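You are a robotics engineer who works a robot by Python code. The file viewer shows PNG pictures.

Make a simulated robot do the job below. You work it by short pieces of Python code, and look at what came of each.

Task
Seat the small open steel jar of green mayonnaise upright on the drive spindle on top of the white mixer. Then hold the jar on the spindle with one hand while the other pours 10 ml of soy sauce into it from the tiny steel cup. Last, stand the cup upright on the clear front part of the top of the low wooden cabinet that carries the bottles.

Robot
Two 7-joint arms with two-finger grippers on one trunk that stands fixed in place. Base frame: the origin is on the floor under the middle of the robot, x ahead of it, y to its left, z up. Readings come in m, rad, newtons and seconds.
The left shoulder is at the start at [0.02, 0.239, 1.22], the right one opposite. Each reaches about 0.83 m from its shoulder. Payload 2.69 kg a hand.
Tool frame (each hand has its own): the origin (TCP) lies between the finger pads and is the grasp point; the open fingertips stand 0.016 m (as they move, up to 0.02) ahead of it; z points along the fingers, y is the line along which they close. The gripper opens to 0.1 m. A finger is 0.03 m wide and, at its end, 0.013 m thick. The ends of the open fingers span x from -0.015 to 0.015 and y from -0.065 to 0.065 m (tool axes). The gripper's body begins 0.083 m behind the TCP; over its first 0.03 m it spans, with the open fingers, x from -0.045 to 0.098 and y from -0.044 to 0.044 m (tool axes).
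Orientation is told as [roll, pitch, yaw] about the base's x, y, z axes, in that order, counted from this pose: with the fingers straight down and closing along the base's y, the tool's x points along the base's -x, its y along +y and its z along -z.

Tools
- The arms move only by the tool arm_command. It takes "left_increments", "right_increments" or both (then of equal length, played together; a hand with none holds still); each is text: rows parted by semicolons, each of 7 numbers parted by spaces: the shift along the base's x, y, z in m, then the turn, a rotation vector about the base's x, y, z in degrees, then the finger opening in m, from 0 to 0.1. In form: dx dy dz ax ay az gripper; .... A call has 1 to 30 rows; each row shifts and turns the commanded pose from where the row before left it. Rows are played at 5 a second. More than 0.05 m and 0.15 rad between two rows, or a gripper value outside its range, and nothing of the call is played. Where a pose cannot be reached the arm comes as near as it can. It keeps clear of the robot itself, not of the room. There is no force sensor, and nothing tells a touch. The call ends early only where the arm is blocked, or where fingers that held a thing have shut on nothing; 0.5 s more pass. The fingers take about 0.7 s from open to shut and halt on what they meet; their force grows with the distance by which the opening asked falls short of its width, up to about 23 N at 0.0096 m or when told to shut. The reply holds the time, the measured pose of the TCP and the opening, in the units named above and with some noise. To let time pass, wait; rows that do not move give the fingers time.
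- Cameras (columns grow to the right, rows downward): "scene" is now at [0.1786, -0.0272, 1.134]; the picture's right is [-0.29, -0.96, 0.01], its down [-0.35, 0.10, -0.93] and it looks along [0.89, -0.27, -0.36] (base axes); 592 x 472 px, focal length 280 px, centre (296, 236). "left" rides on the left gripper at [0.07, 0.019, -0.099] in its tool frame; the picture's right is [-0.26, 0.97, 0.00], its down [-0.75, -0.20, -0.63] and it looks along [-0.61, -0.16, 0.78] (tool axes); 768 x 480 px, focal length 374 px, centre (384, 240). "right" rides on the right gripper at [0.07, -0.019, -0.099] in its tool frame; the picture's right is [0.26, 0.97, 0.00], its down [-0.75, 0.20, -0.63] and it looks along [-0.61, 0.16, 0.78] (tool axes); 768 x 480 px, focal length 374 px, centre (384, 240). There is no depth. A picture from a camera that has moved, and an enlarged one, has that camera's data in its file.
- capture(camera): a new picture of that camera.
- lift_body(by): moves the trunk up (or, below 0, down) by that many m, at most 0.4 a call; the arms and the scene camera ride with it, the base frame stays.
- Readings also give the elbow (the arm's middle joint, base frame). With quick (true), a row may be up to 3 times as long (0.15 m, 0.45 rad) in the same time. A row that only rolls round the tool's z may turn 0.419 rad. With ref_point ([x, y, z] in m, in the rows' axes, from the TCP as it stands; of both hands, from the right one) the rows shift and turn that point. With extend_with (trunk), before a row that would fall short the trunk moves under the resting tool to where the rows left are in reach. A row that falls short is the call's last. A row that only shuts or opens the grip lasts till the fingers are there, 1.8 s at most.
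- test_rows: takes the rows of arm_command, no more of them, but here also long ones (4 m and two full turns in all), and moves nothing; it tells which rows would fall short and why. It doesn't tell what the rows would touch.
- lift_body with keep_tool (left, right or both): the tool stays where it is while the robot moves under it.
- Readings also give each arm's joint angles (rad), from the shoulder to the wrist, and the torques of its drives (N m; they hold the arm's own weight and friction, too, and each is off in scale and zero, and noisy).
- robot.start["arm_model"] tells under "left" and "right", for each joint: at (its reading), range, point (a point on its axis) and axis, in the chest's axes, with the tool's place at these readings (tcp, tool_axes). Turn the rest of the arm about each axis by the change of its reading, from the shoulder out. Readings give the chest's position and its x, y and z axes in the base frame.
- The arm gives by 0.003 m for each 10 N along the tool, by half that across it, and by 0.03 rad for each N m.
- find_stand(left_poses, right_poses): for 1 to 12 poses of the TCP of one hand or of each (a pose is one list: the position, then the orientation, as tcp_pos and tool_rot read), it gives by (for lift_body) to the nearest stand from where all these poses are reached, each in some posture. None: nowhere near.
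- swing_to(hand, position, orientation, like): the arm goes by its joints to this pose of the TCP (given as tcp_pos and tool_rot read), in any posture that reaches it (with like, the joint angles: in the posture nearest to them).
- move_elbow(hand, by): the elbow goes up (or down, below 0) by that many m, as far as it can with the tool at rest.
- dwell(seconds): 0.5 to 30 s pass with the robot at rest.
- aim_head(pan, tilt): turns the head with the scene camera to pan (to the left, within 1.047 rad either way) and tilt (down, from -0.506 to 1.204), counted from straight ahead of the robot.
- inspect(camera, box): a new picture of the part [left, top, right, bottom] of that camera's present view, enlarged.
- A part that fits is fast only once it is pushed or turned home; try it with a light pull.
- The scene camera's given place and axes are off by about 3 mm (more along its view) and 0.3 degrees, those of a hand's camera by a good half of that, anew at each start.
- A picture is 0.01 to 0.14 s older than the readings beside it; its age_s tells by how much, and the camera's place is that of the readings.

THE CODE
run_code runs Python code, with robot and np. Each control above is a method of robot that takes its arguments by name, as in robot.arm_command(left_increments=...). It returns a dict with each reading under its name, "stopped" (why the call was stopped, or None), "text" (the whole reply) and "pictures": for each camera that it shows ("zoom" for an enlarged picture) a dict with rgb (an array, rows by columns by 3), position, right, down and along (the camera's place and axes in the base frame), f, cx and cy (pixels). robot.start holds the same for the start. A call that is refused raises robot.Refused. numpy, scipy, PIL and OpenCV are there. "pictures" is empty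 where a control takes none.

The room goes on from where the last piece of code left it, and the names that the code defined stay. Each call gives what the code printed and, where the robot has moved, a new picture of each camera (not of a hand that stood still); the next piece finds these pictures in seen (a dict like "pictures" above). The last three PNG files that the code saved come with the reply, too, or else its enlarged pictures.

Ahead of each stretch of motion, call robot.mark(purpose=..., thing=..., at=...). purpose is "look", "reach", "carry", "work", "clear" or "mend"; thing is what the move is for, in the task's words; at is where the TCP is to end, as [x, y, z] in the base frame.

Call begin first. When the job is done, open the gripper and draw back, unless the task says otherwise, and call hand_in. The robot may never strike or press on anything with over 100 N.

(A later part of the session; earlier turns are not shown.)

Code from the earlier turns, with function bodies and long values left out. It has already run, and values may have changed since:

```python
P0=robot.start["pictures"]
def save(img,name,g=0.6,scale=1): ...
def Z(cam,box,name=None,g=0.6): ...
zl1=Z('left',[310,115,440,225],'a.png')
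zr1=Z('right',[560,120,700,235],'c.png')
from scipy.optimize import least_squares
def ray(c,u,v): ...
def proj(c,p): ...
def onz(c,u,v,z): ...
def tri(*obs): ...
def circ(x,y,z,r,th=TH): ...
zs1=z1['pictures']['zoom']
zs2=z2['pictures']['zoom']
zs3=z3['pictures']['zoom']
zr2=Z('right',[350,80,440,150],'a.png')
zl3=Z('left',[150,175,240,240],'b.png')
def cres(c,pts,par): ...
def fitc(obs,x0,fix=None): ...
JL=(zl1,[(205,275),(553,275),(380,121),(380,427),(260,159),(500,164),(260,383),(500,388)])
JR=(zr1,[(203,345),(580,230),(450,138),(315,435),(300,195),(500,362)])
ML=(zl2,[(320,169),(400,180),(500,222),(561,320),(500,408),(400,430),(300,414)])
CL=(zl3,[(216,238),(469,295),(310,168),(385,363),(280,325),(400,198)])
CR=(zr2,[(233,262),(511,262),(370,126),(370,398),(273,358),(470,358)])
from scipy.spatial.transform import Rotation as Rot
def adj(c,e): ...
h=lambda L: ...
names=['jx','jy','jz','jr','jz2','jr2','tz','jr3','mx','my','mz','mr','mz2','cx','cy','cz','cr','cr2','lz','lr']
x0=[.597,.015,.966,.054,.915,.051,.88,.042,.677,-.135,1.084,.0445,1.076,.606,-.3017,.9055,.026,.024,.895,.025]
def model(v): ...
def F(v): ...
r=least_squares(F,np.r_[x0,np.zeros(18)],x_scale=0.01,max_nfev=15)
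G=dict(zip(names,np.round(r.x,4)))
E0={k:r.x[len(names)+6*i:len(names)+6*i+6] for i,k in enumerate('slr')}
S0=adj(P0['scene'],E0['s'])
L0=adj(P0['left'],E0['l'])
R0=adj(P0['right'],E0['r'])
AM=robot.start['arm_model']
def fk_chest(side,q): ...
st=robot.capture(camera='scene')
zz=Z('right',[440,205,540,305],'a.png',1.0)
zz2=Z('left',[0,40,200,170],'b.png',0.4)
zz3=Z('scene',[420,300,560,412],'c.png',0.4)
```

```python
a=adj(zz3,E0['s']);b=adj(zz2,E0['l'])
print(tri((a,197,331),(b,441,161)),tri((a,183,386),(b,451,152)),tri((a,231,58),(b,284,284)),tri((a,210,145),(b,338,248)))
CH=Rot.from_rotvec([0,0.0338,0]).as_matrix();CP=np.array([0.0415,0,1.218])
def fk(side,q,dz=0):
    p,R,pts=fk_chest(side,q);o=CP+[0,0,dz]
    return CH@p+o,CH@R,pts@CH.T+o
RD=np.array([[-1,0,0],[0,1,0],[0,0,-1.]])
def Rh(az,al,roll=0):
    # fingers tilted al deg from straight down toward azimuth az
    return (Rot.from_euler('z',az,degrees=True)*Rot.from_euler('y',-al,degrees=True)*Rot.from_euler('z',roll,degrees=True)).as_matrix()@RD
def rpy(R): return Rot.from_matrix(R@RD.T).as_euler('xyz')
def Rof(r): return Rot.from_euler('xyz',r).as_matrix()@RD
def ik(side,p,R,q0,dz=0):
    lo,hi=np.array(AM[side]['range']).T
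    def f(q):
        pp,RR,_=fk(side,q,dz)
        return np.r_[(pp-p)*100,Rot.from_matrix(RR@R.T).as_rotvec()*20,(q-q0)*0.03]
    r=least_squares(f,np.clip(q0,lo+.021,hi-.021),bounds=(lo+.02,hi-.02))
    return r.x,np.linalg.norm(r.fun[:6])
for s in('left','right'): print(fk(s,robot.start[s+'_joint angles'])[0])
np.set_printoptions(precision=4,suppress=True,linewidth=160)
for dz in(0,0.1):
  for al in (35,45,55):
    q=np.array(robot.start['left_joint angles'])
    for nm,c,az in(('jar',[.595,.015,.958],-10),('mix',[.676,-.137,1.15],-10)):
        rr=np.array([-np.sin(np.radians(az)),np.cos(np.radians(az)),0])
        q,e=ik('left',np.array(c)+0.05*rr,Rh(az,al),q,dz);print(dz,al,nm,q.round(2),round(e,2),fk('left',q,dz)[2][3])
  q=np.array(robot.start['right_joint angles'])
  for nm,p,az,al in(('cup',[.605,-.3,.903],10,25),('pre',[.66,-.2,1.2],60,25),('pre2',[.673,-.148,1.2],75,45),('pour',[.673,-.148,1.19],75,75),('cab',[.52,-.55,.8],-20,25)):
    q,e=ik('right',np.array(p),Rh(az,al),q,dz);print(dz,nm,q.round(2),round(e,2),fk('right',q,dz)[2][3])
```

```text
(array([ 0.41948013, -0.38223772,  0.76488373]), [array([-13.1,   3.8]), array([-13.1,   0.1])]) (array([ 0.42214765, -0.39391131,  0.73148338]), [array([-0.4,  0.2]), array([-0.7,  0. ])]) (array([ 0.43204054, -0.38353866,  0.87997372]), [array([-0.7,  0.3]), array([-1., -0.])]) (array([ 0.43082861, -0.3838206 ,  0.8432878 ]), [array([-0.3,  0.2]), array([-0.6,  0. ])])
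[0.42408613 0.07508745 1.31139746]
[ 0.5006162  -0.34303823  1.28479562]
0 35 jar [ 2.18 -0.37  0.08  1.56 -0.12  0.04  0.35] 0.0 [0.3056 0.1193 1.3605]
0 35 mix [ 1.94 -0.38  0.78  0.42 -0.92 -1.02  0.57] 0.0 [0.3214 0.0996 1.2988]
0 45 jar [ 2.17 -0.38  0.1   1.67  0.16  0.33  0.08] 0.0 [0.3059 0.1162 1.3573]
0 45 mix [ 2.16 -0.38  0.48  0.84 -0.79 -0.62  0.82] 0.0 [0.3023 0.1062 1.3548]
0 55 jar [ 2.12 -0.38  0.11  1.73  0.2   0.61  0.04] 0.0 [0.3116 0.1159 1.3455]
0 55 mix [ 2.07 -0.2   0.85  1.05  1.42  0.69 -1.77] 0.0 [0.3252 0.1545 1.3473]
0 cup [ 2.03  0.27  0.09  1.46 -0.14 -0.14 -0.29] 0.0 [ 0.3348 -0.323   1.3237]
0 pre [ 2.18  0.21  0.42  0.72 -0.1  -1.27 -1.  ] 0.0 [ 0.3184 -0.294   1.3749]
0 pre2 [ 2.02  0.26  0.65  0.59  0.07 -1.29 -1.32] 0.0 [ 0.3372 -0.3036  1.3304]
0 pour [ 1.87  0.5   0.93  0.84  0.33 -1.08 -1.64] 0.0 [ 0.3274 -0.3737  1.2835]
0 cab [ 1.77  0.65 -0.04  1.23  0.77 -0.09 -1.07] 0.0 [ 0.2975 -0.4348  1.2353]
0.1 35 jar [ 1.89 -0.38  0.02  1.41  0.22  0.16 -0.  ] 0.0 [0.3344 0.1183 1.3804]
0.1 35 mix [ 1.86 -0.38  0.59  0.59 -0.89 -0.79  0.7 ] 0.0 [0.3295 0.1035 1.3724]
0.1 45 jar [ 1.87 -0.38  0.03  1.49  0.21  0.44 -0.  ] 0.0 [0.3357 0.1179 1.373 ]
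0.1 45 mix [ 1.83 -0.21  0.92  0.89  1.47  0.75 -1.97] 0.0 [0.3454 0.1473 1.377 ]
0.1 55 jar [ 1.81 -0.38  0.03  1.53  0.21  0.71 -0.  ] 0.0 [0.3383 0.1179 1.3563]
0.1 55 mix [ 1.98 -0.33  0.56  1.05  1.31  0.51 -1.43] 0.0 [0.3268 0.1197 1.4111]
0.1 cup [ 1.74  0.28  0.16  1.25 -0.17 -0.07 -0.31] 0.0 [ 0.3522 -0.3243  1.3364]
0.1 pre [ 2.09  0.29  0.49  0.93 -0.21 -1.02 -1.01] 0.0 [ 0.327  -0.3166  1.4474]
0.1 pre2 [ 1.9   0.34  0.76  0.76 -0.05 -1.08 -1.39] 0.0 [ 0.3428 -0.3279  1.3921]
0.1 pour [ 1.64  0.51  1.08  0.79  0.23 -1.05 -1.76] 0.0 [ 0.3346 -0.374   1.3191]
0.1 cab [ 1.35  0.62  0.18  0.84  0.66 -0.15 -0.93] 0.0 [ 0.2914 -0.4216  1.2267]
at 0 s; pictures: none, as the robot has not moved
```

```python
from scipy.spatial.transform import Slerp
o,d=ray(a,197,331);print('cab top',o+d*(0.4221-o[0])/d[0])
last=robot.start
def cur(side): return np.array(last[side+'_tcp_pos']),Rof(last[side+'_tool_rot'])
def rows_from(p0,R0_,poses):
    out=[]
    for p,R,g in poses:
        dv=Rot.from_matrix(R@R0_.T).as_rotvec(degrees=True);dp=np.array(p)-p0
        out.append(' '.join('%.5f'%x for x in[*dp,*dv,g]));p0=np.array(p);R0_=R
    return '; '.join(out)
def rad(az): return np.array([-np.sin(np.radians(az)),np.cos(np.radians(az)),0])
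def fwd(az): return np.array([np.cos(np.radians(az)),np.sin(np.radians(az)),0])
UP=np.array([0,0,1.])
J=np.array([.596,.015,.9665]);M=np.array([.677,-.137,1.082])
for al in(30,35,40):
  for az0,az1 in((-15,-15),(-25,-25),(-35,-20)):
    g=J+0.05*rad(az0)-0.01*UP; s=M+0.05*rad(az1)+UP*(0.0845-0.007-0.01)
    poses=[(g+0.07*UP,Rh(az0,al),.04),(g,Rh(az0,al),.04),(g+0.23*UP,Rh(az0,al),0),(s+0.035*UP,Rh(az1,al),0),(s,Rh(az1,al),0)]
    print(al,az0,az1,robot.test_rows(left_increments=rows_from(*cur('left'),poses))['text'])
```

```text
cab top [ 0.4221 -0.3926  0.7606]
30 -15 -15 left hand would fall short: row 4, 5 (row 4: the arm is stretched; short by 0.045 m and 0.0 rad; no clear posture reaches the last pose from here; with extend_with the robot looks for a place from which the rows are in reach)
30 -25 -25 left hand would fall short: row 4, 5 (row 4: the arm is stretched; short by 0.054 m and 0.0 rad; no clear posture reaches the last pose from here; with extend_with the robot looks for a place from which the rows are in reach)
30 -35 -20 left hand would fall short: row 4, 5 (row 4: the arm is stretched; short by 0.051 m and 0.087 rad; no clear posture reaches the last pose from here; with extend_with the robot looks for a place from which the rows are in reach)
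35 -15 -15 left hand would fall short: row 4, 5 (row 4: the arm would meet the robot's body; short by 0.074 m and 0.0 rad; no clear posture reaches the last pose from here; it does with the tool turned by [-0.14, -0.506, 0.0] rad about the base axes; with extend_with the robot looks for a place from which the rows are in reach)
35 -25 -25 left hand would fall short: row 4, 5 (row 4: joint 2 at its end (1 is at the shoulder); short by 0.031 m and 0.0 rad; no clear posture reaches the last pose from here; with extend_with the robot looks for a place from which the rows are in reach)
35 -35 -20 left hand would fall short: row 4, 5 (row 4: the arm would meet the robot's body; short by 0.038 m and 0.052 rad; no clear posture reaches the last pose from here; with extend_with the robot looks for a place from which the rows are in reach)
40 -15 -15 left hand would fall short: row 4 (row 4: joint 2 at its end (1 is at the shoulder); short by 0.004 m and 0.0 rad; another posture of the arm reaches the last pose; with extend_with the robot looks for a place from which the rows are in reach)
40 -25 -25 left hand would fall short: row 4 (row 4: joint 2 at its end (1 is at the shoulder); short by 0.012 m and 0.0 rad; the last pose is in reach with the trunk moved by 0.05 m; with extend_with the robot looks for a place from which the rows are in reach)
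40 -35 -20 left hand would fall short: row 4 (row 4: joint 2 at its end (1 is at the shoulder); short by 0.008 m and 0.017 rad; another posture of the arm reaches the last pose; with extend_with the robot looks for a place from which the rows are in reach)
at 0 s; pictures: scene
```

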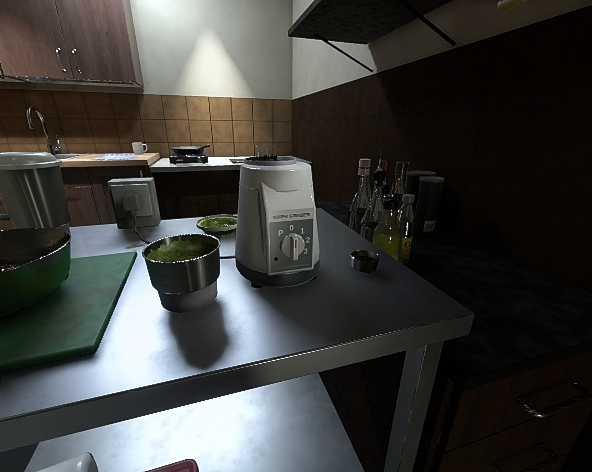

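```python
for al in(42,45,50,55):
  for az0,az1 in((0,0),(-10,-10),(-20,-20),(-30,-30),(-35,-15)):
    g=J+0.05*rad(az0)-0.01*UP; s=M+0.05*rad(az1)+UP*(0.0845-0.007-0.01)+0.005*fwd(az1)
    poses=[(g+0.07*UP,Rh(az0,al),.04),(g,Rh(az0,al),.04),(g+0.23*UP,Rh(az0,al),0),(s+0.035*UP,Rh(az1,al),0),(s,Rh(az1,al),0)]
    print(al,az0,az1,robot.test_rows(left_increments=rows_from(*cur('left'),poses))['text'][:230])
```

```text
42 0 0 left hand would fall short: row 4 (row 4: the arm would meet the robot's body; short by 0.021 m and 0.0 rad; another posture of the arm reaches the last pose; with extend_with the robot looks for a place from which the rows are in
42 -10 -10 every row is in reach
42 -20 -20 left hand would fall short: row 4 (row 4: joint 2 at its end (1 is at the shoulder); short by 0.006 m and 0.0 rad; another posture of the arm reaches the last pose; with extend_with the robot looks for a place from which the rows 
42 -30 -30 left hand would fall short: row 4, 5 (row 4: the arm is stretched; short by 0.016 m and 0.0 rad; no clear posture reaches the last pose from here; it does with the tool turned by [-0.262, -0.454, 0.0] rad about the base axes; with
42 -35 -15 every row is in reach
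45 0 0 every row is in reach
45 -10 -10 every row is in reach
45 -20 -20 every row is in reach
45 -30 -30 left hand would fall short: row 4 (row 4: the arm is stretched; short by 0.006 m and 0.0 rad; another posture of the arm reaches the last pose; with extend_with the robot looks for a place from which the rows are in reach)
45 -35 -15 every row is in reach
50 0 0 every row is in reach
50 -10 -10 every row is in reach
50 -20 -20 every row is in reach
50 -30 -30 every row is in reach
50 -35 -15 every row is in reach
55 0 0 every row is in reach
55 -10 -10 every row is in reach
55 -20 -20 every row is in reach
55 -30 -30 every row is in reach
55 -35 -15 every row is in reach
at 0 s; pictures: scene
```

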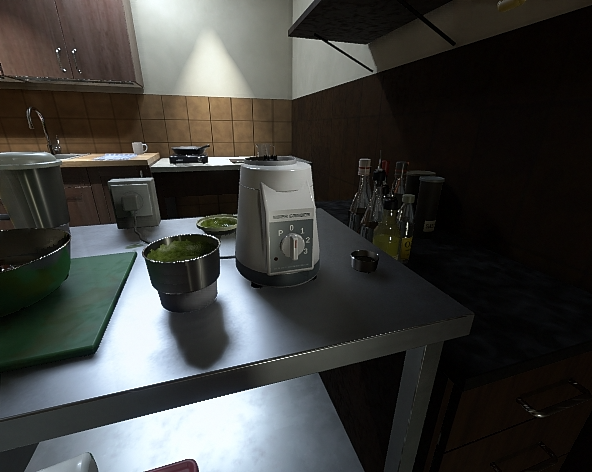

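```python
def totool(c,p,R):
    c=dict(c);c['position']=R.T@(c['position']-p)
    for k in('right','down','along'): c[k]=R.T@c[k]
    return c
def ony(c,u,v,y):
    o,d=ray(c,u,v); return o+d*(y-o[1])/d[1]
t=totool(zz,*cur('right'))
for uv in[(590,80),(585,333),(472,237),(488,468),(610,8),(545,45),(442,235),(440,285)]: print(uv,ony(t,*uv,0.05))
fa=Z('right',[470,190,640,400],'a.png',0.6);fb=Z('right',[130,105,300,315],'b.png',0.6)
C=np.array([.606,-.301,.8815])
for al,az0 in((25,0),(25,20),(30,20),(20,20)):
  for az1 in (65,80):
    pp=M+UP*.115-0.008*fwd(az1)
    poses=[(C+UP*.1,Rh(az0,al),.08),(C+UP*.02,Rh(az0,al),.08),(C+UP*.3,Rh(50,al),.08),(pp-0.06*fwd(az1),Rh(az1,al+8),.08),(pp,Rh(az1,al+16),.08),(pp,Rh(az1,al+55),.08),(pp,Rh(az1,al+25),.08),(C+UP*.3,Rh(40,al),.08),([.53,-.53,1.0],Rh(-15,al),.08),([.53,-.53,.78],Rh(-15,al),.08)]
    print(al,az0,az1,robot.test_rows(right_increments=rows_from(*cur('right'),poses))['text'][:230])
```

```text
(590, 80) [0.0085 0.05   0.0086]
(585, 333) [-0.002   0.05   -0.0072]
(472, 237) [-0.009   0.05    0.0107]
(488, 468) [-0.0164  0.05   -0.0071]
(610, 8) [0.0131 0.05   0.0114]
(545, 45) [0.0063 0.05   0.0161]
(442, 235) [-0.0122  0.05    0.0145]
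(440, 285) [-0.0145  0.05    0.0109]
25 0 65 every row is in reach
25 0 80 right hand would fall short: row 4, 5, 6, 7 (row 4: the arm is stretched; short by 0.03 m and 0.14 rad; another posture of the arm reaches the last pose; with extend_with the robot looks for a place from which the rows are in reac
25 20 65 every row is in reach
25 20 80 right hand would fall short: row 4, 5, 6, 7 (row 4: the arm is stretched; short by 0.03 m and 0.14 rad; another posture of the arm reaches the last pose; with extend_with the robot looks for a place from which the rows are in reac
30 20 65 every row is in reach
30 20 80 right hand would fall short: row 4, 5, 6, 7 (row 4: the arm is stretched; short by 0.025 m and 0.105 rad; another posture of the arm reaches the last pose; with extend_with the robot looks for a place from which the rows are in re
20 20 65 every row is in reach
20 20 80 right hand would fall short: row 4, 5, 6, 7 (row 4: the arm is stretched; short by 0.037 m and 0.175 rad; another posture of the arm reaches the last pose; with extend_with the robot looks for a place from which the rows are in re
at 0 s; pictures: scene, a.png, b.png
```

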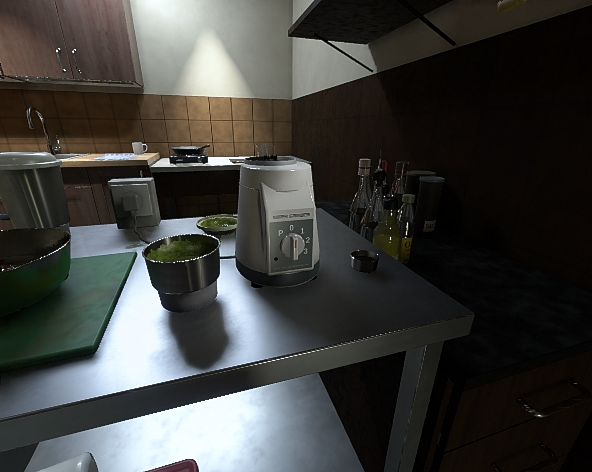

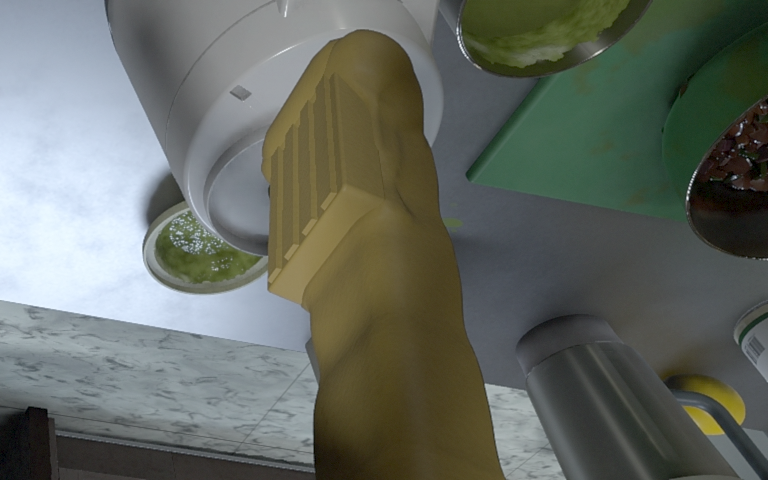

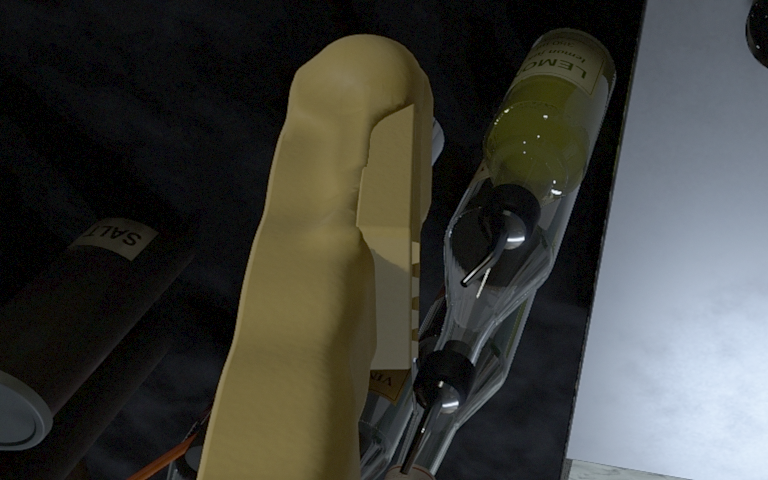

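```python
def mirror(c):
    c=dict(c)
    for k in('position','right','down','along'): c[k]=c[k]*[1,-1,1]
    return c
ta=totool(fa,*cur('right'));tb=mirror(totool(fb,*cur('right')))
print(ta['position'],tb['position'])
for n,u,v in[('back near',(345,183),(408,228)),('front near',(331,73),(413,104)),('back far',(268,291),(410,369)),('base back',(386,199),(357,226)),('tip',(365,30),(365,35)),('tipout',(413,75),(291,85))]:
    print(n,tri((ta,*u),(tb,*v)))
tr=totool(P0['right'],*cur('right'))
print('pivot',tri((tr,592,474),(mirror(tr),182,429)))
```

```text
[ 0.0696 -0.0201 -0.0967] [ 0.0696  0.0201 -0.0967]
back near (array([ 0.0042,  0.047 , -0.0121]), [array([ 0.1, -0.5]), array([-0.1,  0.6])])
front near (array([0.0031, 0.0559, 0.0181]), [array([ 0.4, -1.4]), array([-0.3,  1.7])])
back far (array([-0.0183,  0.0464, -0.013 ]), [array([ 0. , -0.4]), array([-0.1,  0.5])])
base back (array([ 0.0049,  0.0518, -0.0146]), [array([ 0.1, -0.6]), array([-0.1,  0.7])])
tip (array([0.0033, 0.0687, 0.0356]), [array([ 0.3, -0.9]), array([-0.1,  1.1])])
tipout (array([0.0009, 0.0745, 0.0234]), [array([-1.9, 10.4]), array([  3.2, -12.1])])
pivot (array([ 0.008 ,  0.0342, -0.0715]), [array([0. , 0.3]), array([ 0.1, -0.4])])
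at 0 s; pictures: none, as the robot has not moved
```

```python
CMD={s:[*cur(s),0.1] for s in('left','right')}
def ease(n): 
    t=np.arange(1,n+1)/n; return (1-np.cos(np.pi*t))/2
def bez(P,t):
    P=[np.array(p,float) for p in P]
    while len(P)>1: P=[(1-t)*a+t*b for a,b in zip(P[:-1],P[1:])]
    return P[0]
def seg(start,pts,R1,g1,n):
    p0,R0_,g0=start
    sl=Slerp([0,1],Rot.from_matrix([R0_,R1]))
    return [(bez([p0,*pts],t),sl(min(t,1)).as_matrix(),g0+(g1-g0)*t) for t in ease(n)]
def test(**kw):
    return robot.test_rows(**{s+'_increments':rows_from(*CMD[s][:2],p) for s,p in kw.items()})['text']
def go(**kw):
    global last
    last=robot.arm_command(**{s+'_increments':rows_from(*CMD[s][:2],p) for s,p in kw.items()})
    print(last['text'])
    for s,p in kw.items():
        CMD[s]=list(p[-1]);pp,RR=cur(s)
        print(s,'err mm',(pp-CMD[s][0])*1000,'deg',Rot.from_matrix(RR@CMD[s][1].T).as_rotvec(degrees=True))
    print('stopped',last['stopped'])
    return last
AL,AZ=47,-10
gL=J+0.051*rad(AZ)-0.012*fwd(AZ)-0.004*UP
pre=gL+0.05*UP
path=seg(CMD['left'],[pre+0.10*UP,pre],Rh(AZ,AL),0.03,13)
t=test(left=path);print(t)
if t.startswith('every'):
    robot.mark(purpose='reach',thing='small open steel jar of green mayonnaise',at=gL.tolist())
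    r1=go(left=path)
```

```text
every row is in reach
time_s: 5.3
left_tcp_pos: [0.5913, 0.0695, 1.014]
left_tool_rot: [-0.002, -0.822, -0.172]
left_opening: 0.0309
left_joint angles: [2.18, 0.084, 0.539, 1.801, -2.402, -0.586, 2.175]
left_joint torques: [14.12, 1.82, 3.85, -3.61, -0.45, -0.35, -0.09]
left_elbow: [0.2981, 0.251, 1.383]
right_tcp_pos: [0.501, -0.342, 1.2852]
right_tool_rot: [0.002, 0.003, 0.0]
right_opening: 0.1002
right_joint angles: [2.704, 0.148, -0.129, 1.21, -0.073, -1.464, -0.175]
right_joint torques: [12.89, -2.46, 1.51, -7.0, 0.06, 0.25, 0.0]
right_elbow: [0.1828, -0.2904, 1.4978]
left joints allow a turn about the tool's z of: [1.396, -2.269]
trunk travel left (down, up): [-0.446, 0.244]
chest position: [0.022, 0.0001, 1.2201]
chest axes: [[0.9999, -0.0002, -0.0173], [0.0002, 1.0, -0.0001], [0.0173, 0.0001, 0.9999]]
head pan, tilt: [-0.295, 0.353]
left err mm [-1.7384  2.191   1.5   ] deg [-0.0937 -0.0822  0.0613]
stopped None
at 5 s; pictures: scene, left
```

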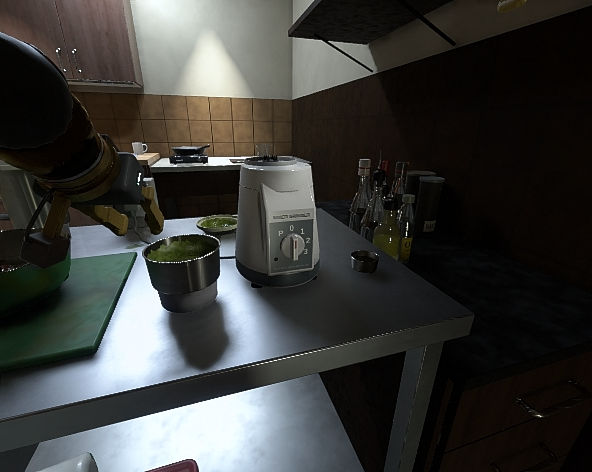

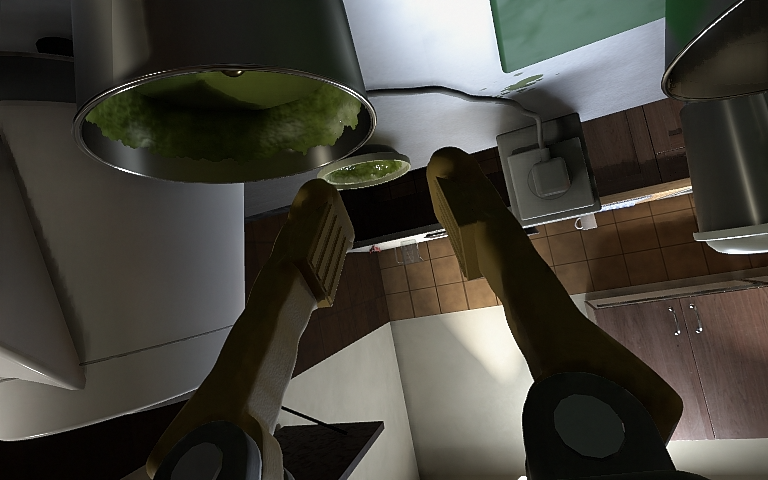

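```python
za=Z('left',[60,20,400,232],'a.png',0.55)
zb=Z('left',[260,135,540,320],'b.png',0.45)
zc=Z('scene',[0,130,230,320],'c.png',0.5)
pL1=cur('left')
for az1 in(0,-10,-20):
    s=M+0.05*rad(az1)+UP*(0.0845-0.007-0.004)
    poses=[(gL,Rh(AZ,AL),.03),(gL+0.23*UP,Rh(AZ,AL),0),(s+0.035*UP,Rh(az1,AL),0),(s,Rh(az1,AL),0)]
    print(test(left=poses))
```

```text
every row is in reach
every row is in reach
every row is in reach
at 5 s; pictures: scene, a.png, b.png, c.png
```

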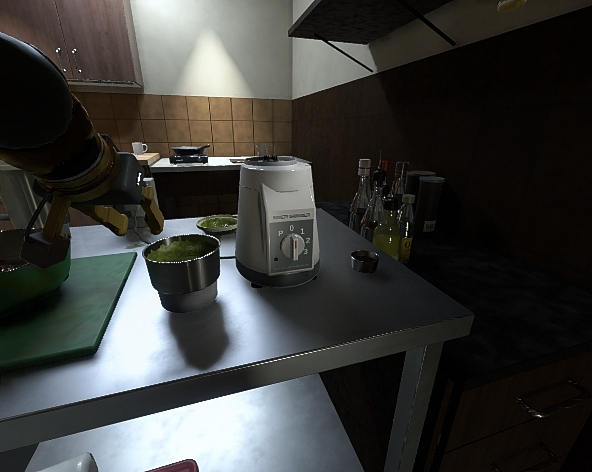

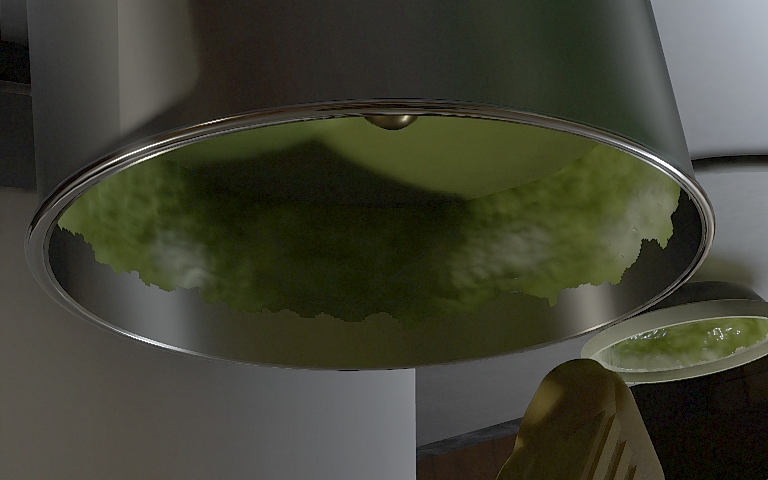

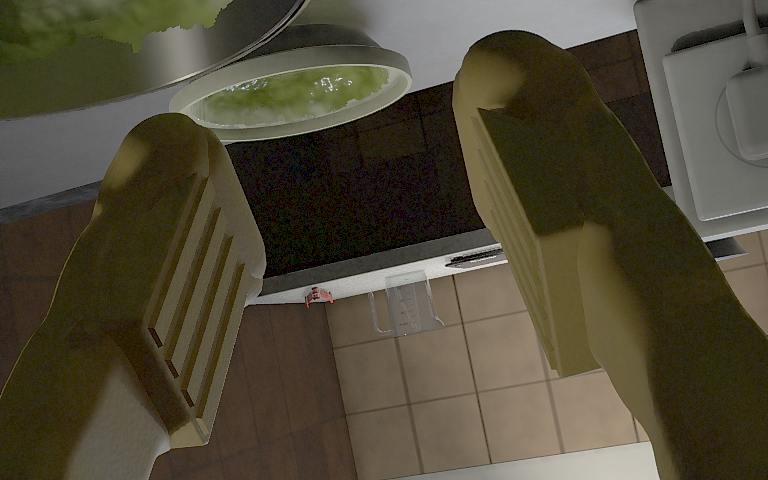

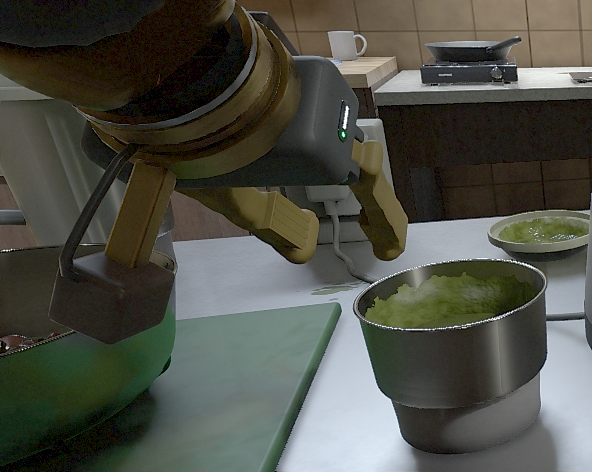

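```python
t=totool(zb,*pL1);print(t['position']);t['position']=np.array([.07,.019,-.099]);m=mirror(t)
for n,u,v in[('back near',(537,236),(148,330)),('front near',(476,108),(207,177)),('back far',(556,378),(208,444)),('base back',(583,226),(100,326))]:
    print(n,tri((t,*u),(m,*v)))
JA=(za,[(25,247),(716,225),(390,98),(350,371),(200,121),(600,124),(100,165),(150,345),(560,343),(670,291)])
JI=(za,[(47,247),(701,225),(390,114),(200,137),(600,138),(100,181),(150,339),(560,339),(670,283)])
print(fitc([JA],[.596,.015,.966,.0535],{3:.0535}))
jj=fitc([JA,JL,JR],[.596,.015,.966,.0535]);print(jj)
print(fitc([JI],jj[0],{2:jj[0][2]}))
print('mayo',fitc([(za,[(180,165),(300,202),(400,207),(500,192),(580,160)]),(zl1,[(380,352),(300,333),(480,318)])],[*jj[0][:2],.925,.049],{0:jj[0][0],1:jj[0][1]}))
# wall silhouette radii
def sil(c,u,v,xy):
    o,d=ray(c,u,v);s=((np.array(xy)-o[:2])@d[:2])/(d[:2]@d[:2]);p=o+s*d
    return round(np.linalg.norm(p[:2]-xy),4),round(p[2],4)
for uv in[(27,3),(36,190),(652,3),(692,170)]: print(sil(za,*uv,jj[0][:2]))
for uv in h([(274,425),(330,625),(862,335),(869,530),(377,680),(405,780),(846,590),(848,700)]): print(sil(adj(zs1,E0['s']),*uv,[G['jx'],G['jy']]))
```

```text
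[ 0.0704  0.0168 -0.0997]
back near (array([ 0.0023,  0.023 , -0.0145]), [array([1.1, 6.6]), array([-1.5, -6.1])])
front near (array([0.0016, 0.0195, 0.0171]), [array([0.6, 3.2]), array([-0.8, -3. ])])
back far (array([-0.017 ,  0.0221, -0.0167]), [array([0.2, 0.9]), array([-0.1, -1. ])])
base back (array([ 0.0041,  0.0279, -0.0154]), [array([-0.1, -0.5]), array([0.1, 0.4])])
(array([0.5956, 0.0151, 0.9696, 0.0535]), array([ 0.1, -0.4,  0.4,  0.5,  0.4,  0.4, -0.8,  0.2,  0.4, -0.3]))
(array([0.5964, 0.014 , 0.9683, 0.0536]), array([-0. ,  0.5, -0.4,  1.1, -0.5,  0. , -1.7,  0.8,  1.1,  0.6, -1. ,  0.9,  0.7, -0.8,  0.4,  1.5, -1.4,  0.5,  1.2, -0.6,  1. , -1.2,  1.2, -2.1]))
(array([0.598 , 0.0129, 0.9683, 0.052 ]), array([-0. , -0.2, -0.2,  0.3,  0.4, -0.2,  0.1,  0.4, -0.1]))
mayo (array([0.5964, 0.014 , 0.9336, 0.0463]), array([ 0.1,  0.1, -0.2, -0.2,  0.4, -0.7,  0.3,  0.2]))
(np.float64(0.0499), np.float64(0.9301))
(np.float64(0.0516), np.float64(0.9594))
(np.float64(0.0502), np.float64(0.9277))
(np.float64(0.0515), np.float64(0.96))
(np.float64(0.0515), np.float64(0.9615))
(np.float64(0.0492), np.float64(0.9201))
(np.float64(0.0512), np.float64(0.9618))
(np.float64(0.0489), np.float64(0.9193))
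(np.float64(0.0434), np.float64(0.9062))
(np.float64(0.042), np.float64(0.8834))
(np.float64(0.0432), np.float64(0.9061))
(np.float64(0.0413), np.float64(0.8804))
at 5 s; pictures: none, as the robot has not moved
```

```python
def sync(s): CMD[s][0],CMD[s][1]=cur(s)
def rv(axis,deg): return Rot.from_rotvec(np.array(axis)/np.linalg.norm(axis)*np.radians(deg)).as_matrix()
J=np.array([.596,.0148,.969])
Rg=rv(fwd(AZ),-3.5)@Rh(AZ,AL)
Rg=rv(Rg[:,0],3)@Rg
print('wrist dir . radial',-Rg[:,2]@rad(AZ))
tip=J+0.0502*rad(AZ)-0.0155*UP
gL=tip-0.013*Rg[:,2]
sync('left')
path=seg(CMD['left'],[gL+0.025*UP,gL],Rg,0.022,7)
t=test(left=path);print(t,gL)
assert -Rg[:,2]@rad(AZ)>0.08
robot.mark(purpose='reach',thing='small open steel jar of green mayonnaise',at=gL.tolist())
r2=go(left=path+[(gL,Rg,0.0)])
za=Z('left',[100,0,560,290],'a.png',0.55)
zc=Z('scene',[100,200,240,320],'c.png',0.5)
```

```text
wrist dir . radial 0.09381628365598389
every row is in reach [0.5956 0.0671 0.9623]
time_s: 7.6
left_tcp_pos: [0.5928, 0.0671, 0.9606]
left_tool_rot: [-0.138, -0.818, -0.116]
left_opening: 0.0041
left_joint angles: [1.986, 0.194, 0.611, 1.745, -2.621, -0.593, 2.22]
left_joint torques: [14.88, 0.74, 4.49, -3.07, -0.52, -0.39, -0.14]
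left_elbow: [0.323, 0.2824, 1.3308]
right_tcp_pos: [0.5017, -0.3431, 1.2839]
right_tool_rot: [0.002, 0.003, 0.0]
right_opening: 0.1002
right_joint angles: [2.704, 0.148, -0.129, 1.21, -0.073, -1.464, -0.175]
right_joint torques: [12.69, -2.63, 1.62, -7.26, 0.08, 0.2, 0.0]
right_elbow: [0.1828, -0.2904, 1.4978]
left joints allow a turn about the tool's z of: [5.76, -2.443]
trunk travel left (down, up): [-0.446, 0.244]
chest position: [0.0221, -0.0001, 1.22]
chest axes: [[0.9998, -0.0001, -0.0174], [0.0001, 1.0, 0.0001], [0.0174, -0.0001, 0.9998]]
head pan, tilt: [-0.295, 0.353]
left err mm [-2.7786  0.0129 -1.6958] deg [ 0.1499  0.0007 -0.2329]
stopped None
at 8 s; pictures: scene, left, a.png, c.png
```

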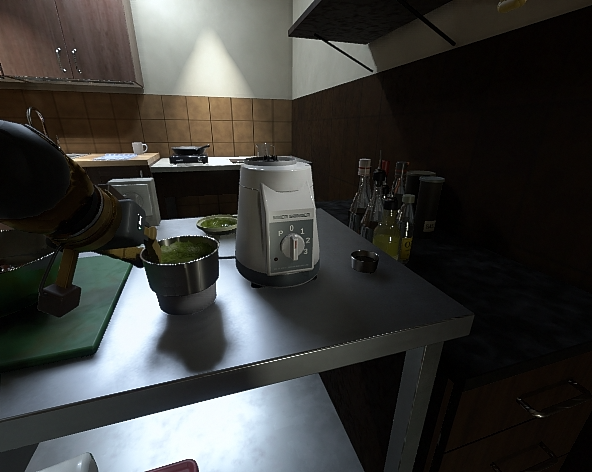

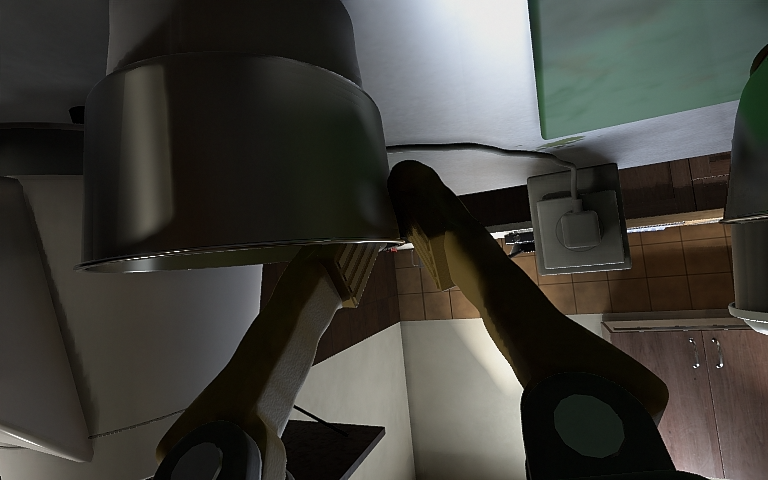

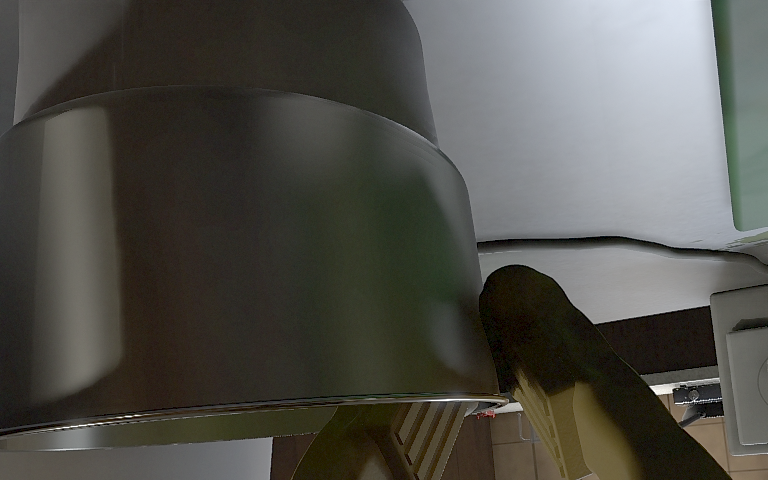

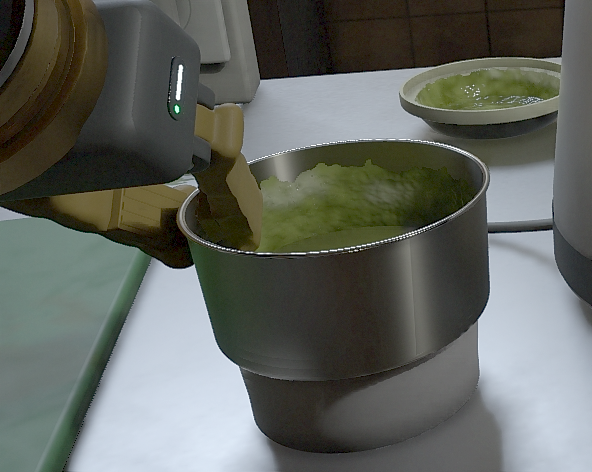

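```python
sync('left');p,R,_=CMD['left']
robot.mark(purpose='carry',thing='small open steel jar of green mayonnaise',at=[0.678,-0.085,1.155])
r3=go(left=seg(CMD['left'],[p+0.05*UP],R,0.0,5))
pL3=cur('left')
za=Z('left',[20,0,480,290],'a.png',0.55)
zc=Z('scene',[100,170,240,290],'c.png',0.5)
```

```text
time_s: 9.0
left_tcp_pos: [0.5951, 0.0664, 1.0112]
left_tool_rot: [-0.131, -0.816, -0.121]
left_opening: 0.0041
left_joint angles: [2.143, 0.168, 0.576, 1.789, -2.487, -0.524, 2.185]
left_joint torques: [16.05, 1.13, 5.53, -4.35, -0.47, -0.48, -0.08]
left_elbow: [0.3025, 0.2772, 1.3736]
right_tcp_pos: [0.5019, -0.3429, 1.2839]
right_tool_rot: [0.002, 0.003, 0.0]
right_opening: 0.1002
right_joint angles: [2.704, 0.148, -0.129, 1.206, -0.073, -1.468, -0.175]
right_joint torques: [12.94, -2.48, 1.73, -6.92, 0.07, 0.25, 0.02]
right_elbow: [0.1805, -0.2877, 1.4932]
left joints allow a turn about the tool's z of: [5.76, -2.443]
trunk travel left (down, up): [-0.446, 0.244]
chest position: [0.021, 0.0005, 1.218]
chest axes: [[0.9998, -0.0001, -0.0176], [0.0001, 1.0, 0.0], [0.0176, 0.0, 0.9998]]
head pan, tilt: [-0.295, 0.353]
left err mm [ 2.3 -0.7  0.6] deg [0.2861 0.0813 0.0059]
stopped None
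at 9 s; pictures: scene, left, a.png, c.png
```

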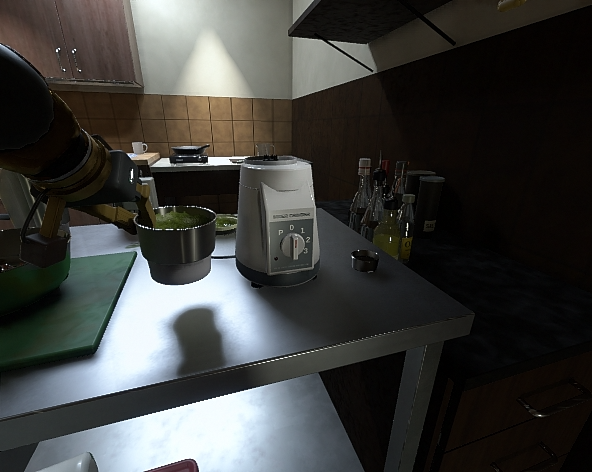

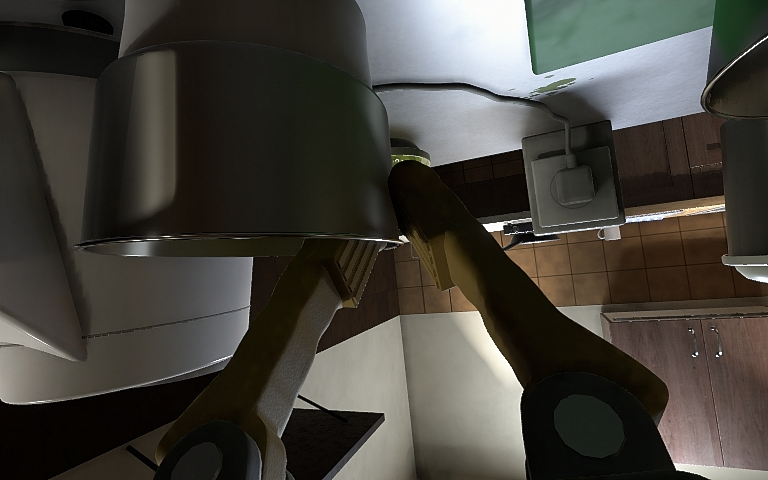

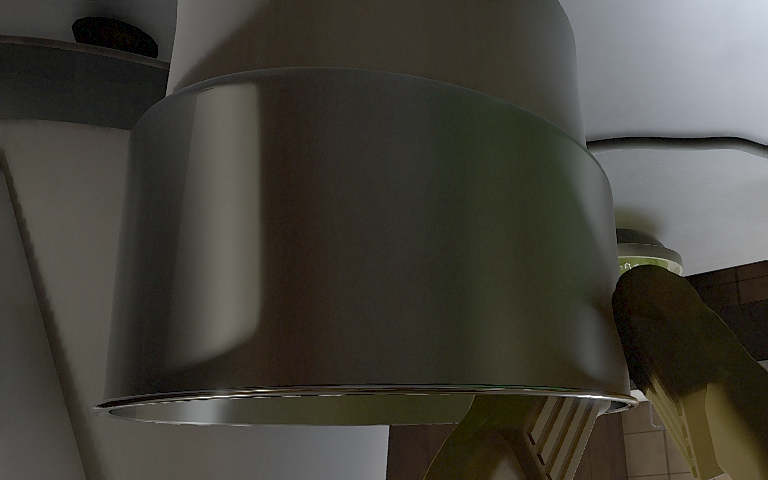

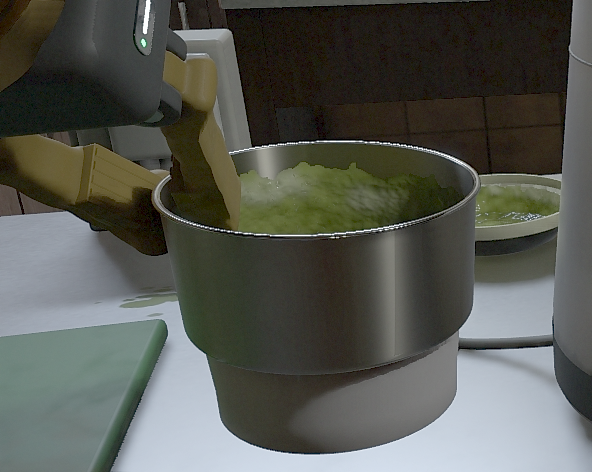

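```python
def inframe(c,p,R): return totool(c,np.array(p),R)
def Rtilt(a,b): return Rot.from_rotvec([a,b,0]).as_matrix()
def fitbody(obs,x0,sils=()):
    # obs: (cam,pts,z,r) circles in body frame ; sils: (cam,pts,rfun)
    def f(v):
        R=Rtilt(*v[3:]);o=[cres(inframe(c,v[:3],R),np.array(pts,float),[0,0,z,r]) for c,pts,z,r in obs]
        for c,pts,fn in sils:
            cc=inframe(c,v[:3],R);e=[]
            for u,w in pts:
                oo,d=ray(cc,u,w);s=(-oo[:2]@d[:2])/(d[:2]@d[:2]);p=oo+s*d;e.append((np.linalg.norm(p[:2])-fn(p[2]))*1000)
            o.append(e)
        return np.concatenate(o)
    r=least_squares(f,x0,x_scale=[.01,.01,.01,.1,.1]);print(r.x[:3],np.degrees(r.x[3:]),r.fun.round(1));return r.x[:3],Rtilt(*r.x[3:])
JH=0.0844
wall=lambda z:0.0518+0.052*(z-JH)
oL=[(za,[(94,407),(639,403),(380,384),(200,390),(520,389),(300,426),(430,425),(150,421)],JH,.0535),(za,[(310,67),(220,78),(420,80),(520,109)],.0342,.0484)]
sL=[(za,[(130,140),(104,390),(612,200),(617,260)],wall)]
sc=adj(zc,E0['s'])
oS=[(sc,[(152,196),(481,183),(300,238),(340,140),(200,228),(420,224),(250,146),(430,151)],JH,.0535),(sc,[(310,376),(230,367),(400,360)],.0342,.0484),(sc,[(330,454),(250,444),(400,441),(445,416)],0,.0423)]
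x0=[.59,.018,.93,0.05,0]
fitbody(oL,x0,sL);fitbody(oS,x0);pj,Rj=fitbody(oL+oS,x0,sL)
```

```text
[0.5971 0.0202 0.9316] [ 2.9645 -2.6169] [-0.3  0.3  0.3  0.3 -0.3 -0.1 -0.1  0.   0.3 -0.1 -0.4 -0.2  0.3  0.2  0.2  0. ]
[0.5906 0.0214 0.9324] [ 3.7782 -1.8848] [-0.4 -0.8 -0.2  0.2 -0.2  0.1  0.6 -0.5  0.3  0.4 -0.6 -0.  -0.3  0.5  0.6]
[0.5957 0.0212 0.9311] [ 3.5437 -2.1578] [-0.7  0.3  0.4  0.1 -0.1  0.8  0.8  0.8 -1.  -1.6 -1.4 -1.   0.7 -0.5 -0.1  0.1  0.   0.3  0.7 -0.7  1.2  1.4  0.2  1.3  1.3  1.6  1.5 -0.5 -0.4 -0.1 -0.1]
at 9 s; pictures: none, as the robot has not moved
```

```python
pj=np.array([.595,.0208,.9315]);Rj=Rtilt(*np.radians([3.4,-2.25]))
rel=pL3[1].T@(pj-pL3[0])
Rt=rv(UP,-10)@Rj.T@pL3[1]
M=np.array([.6765,-.1370,1.083])
tgt=M+0.022*UP-Rt@rel
sync('left');p=CMD['left'][0]
path=seg(CMD['left'],[p+0.20*UP,p+0.22*UP,tgt+0.04*UP,tgt],Rt,0.0,20)
for pp,RR,g in path:
    b=pp+RR@rel;print(b,round(np.hypot(b[0]-.665,b[1]+.14),3))
t=test(left=path);print(t)
print(test(left=path+[(tgt+[.012,-.008,0],Rt,0),(tgt+[.012,-.008,-.04],Rt,0)]))
```

```text
[0.5949 0.0208 0.9364] 0.175
[0.5947 0.0207 0.9505] 0.175
[0.5944 0.0205 0.9721] 0.175
[0.5942 0.0199 0.9988] 0.175
[0.5944 0.0184 1.0277] 0.173
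[0.5954 0.0154 1.056 ] 0.17
[0.5979 0.0097 1.0815] 0.164
[0.6024 0.0005 1.1026] 0.154
[ 0.6092 -0.0126  1.1183] 0.139
[ 0.6183 -0.0294  1.1287] 0.12
[ 0.6291 -0.049   1.1341] 0.098
[ 0.6406 -0.0698  1.1353] 0.074
[ 0.6517 -0.0898  1.1334] 0.052
[ 0.6612 -0.1071  1.1293] 0.033
[ 0.6685 -0.1204  1.124 ] 0.02
[ 0.6732 -0.1294  1.1183] 0.013
[ 0.6756 -0.1343  1.113 ] 0.012
[ 0.6765 -0.1364  1.1087] 0.012
[ 0.6766 -0.137   1.106 ] 0.012
[ 0.6765 -0.137   1.105 ] 0.012
every row is in reach
every row is in reach
at 9 s; pictures: scene
```

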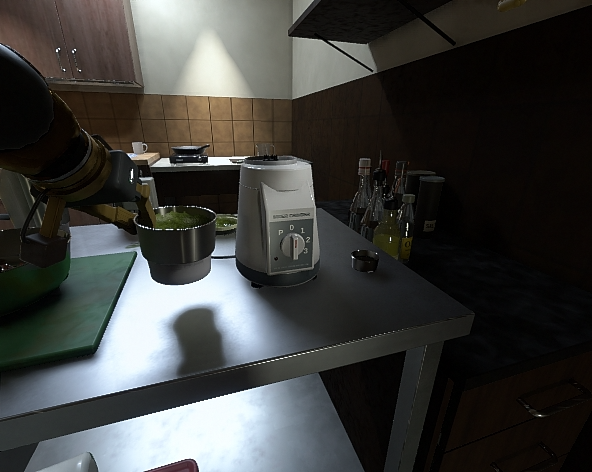

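```python
robot.mark(purpose='carry',thing='small open steel jar of green mayonnaise',at=(tgt-0.029*UP).tolist())
r4=go(left=path)
pL4=cur('left')
za=Z('left',[20,0,480,290],'a.png',0.55)
zc=Z('scene',[220,85,330,180],'c.png',0.55)
zr=Z('right',[440,200,640,370],'b.png',0.6)
```

```text
time_s: 14.8
left_tcp_pos: [0.6878, -0.0886, 1.1828]
left_tool_rot: [-0.228, -0.775, -0.224]
left_opening: 0.0041
left_joint angles: [2.047, -0.101, 0.974, 0.873, -1.075, -0.668, 0.602]
left_joint torques: [18.26, 3.19, 4.88, -6.15, -0.11, 0.93, -0.04]
left_elbow: [0.3098, 0.1818, 1.35]
right_tcp_pos: [0.5016, -0.3435, 1.2839]
right_tool_rot: [0.002, 0.003, 0.0]
right_opening: 0.1002
right_joint angles: [2.704, 0.147, -0.129, 1.204, -0.073, -1.47, -0.175]
right_joint torques: [12.6, -2.85, 1.78, -7.11, 0.04, 0.22, -0.01]
right_elbow: [0.1808, -0.2901, 1.4946]
left joints allow a turn about the tool's z of: [3.491, -2.618]
trunk travel left (down, up): [-0.446, 0.244]
chest position: [0.0211, 0.0003, 1.2175]
chest axes: [[0.9998, 0.0, -0.0177], [0.0, 1.0, 0.0002], [0.0177, -0.0002, 0.9998]]
head pan, tilt: [-0.295, 0.353]
left err mm [-0.5507 -0.5306  1.0093] deg [-0.1956  0.464   0.1196]
stopped None
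at 15 s; pictures: scene, left, a.png, c.png, b.png
```

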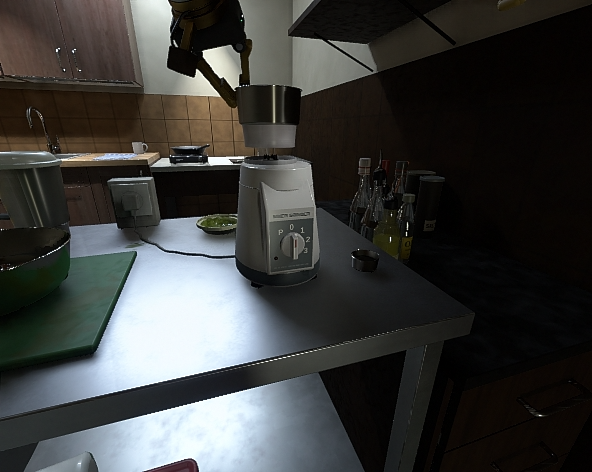

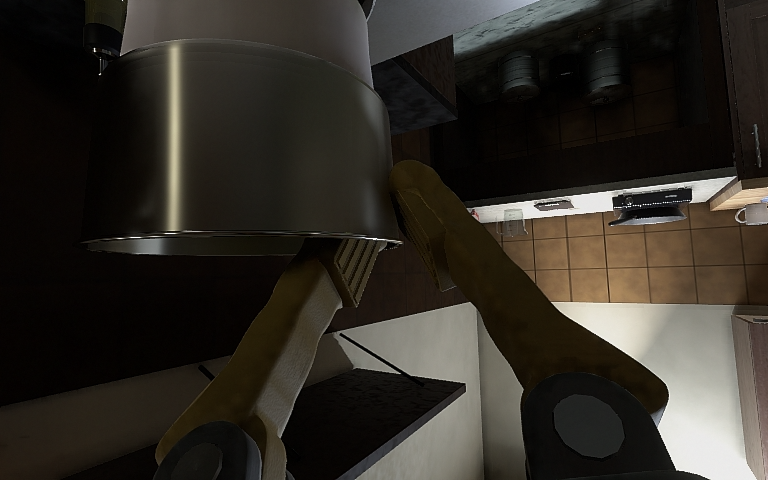

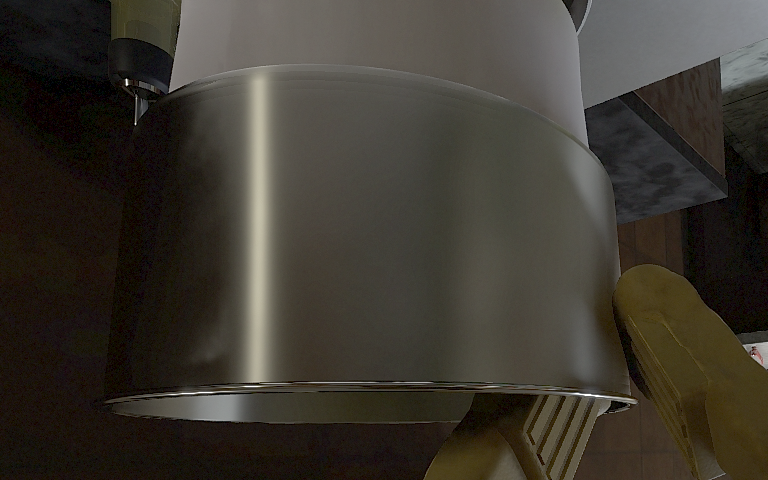

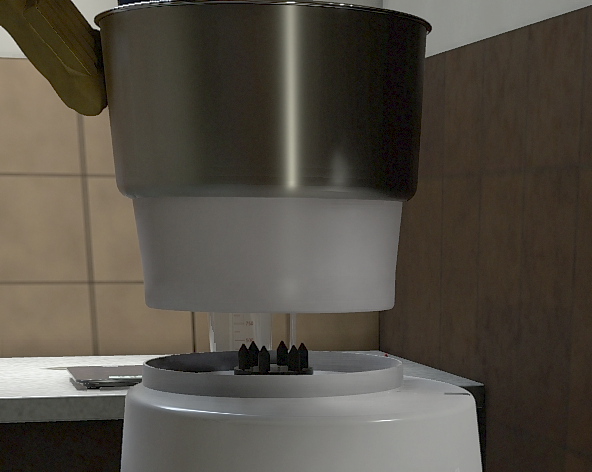

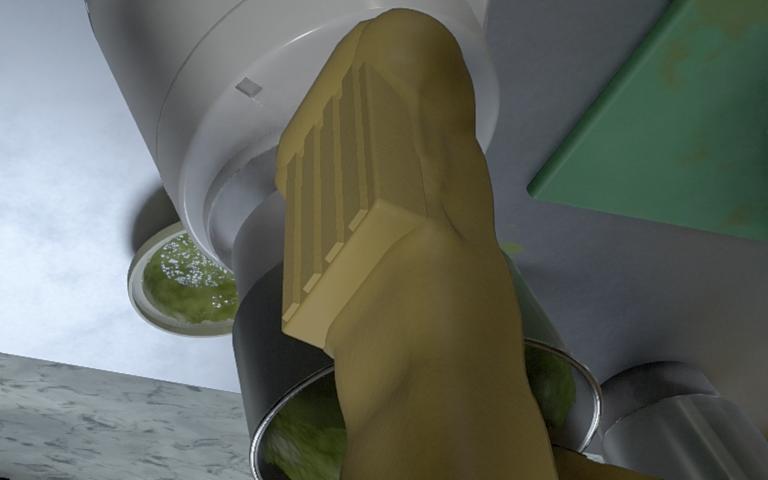

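```python
zr2_=Z('right',[455,240,535,320],'a.png',0.8)
zr3_=Z('right',[460,300,660,425],'b.png',0.6)
zc2=Z('scene',[232,112,308,172]);save(zc2['rgb'],'c.png',0.6,2)
```

```text
at 15 s; pictures: a.png, b.png, c.png
```

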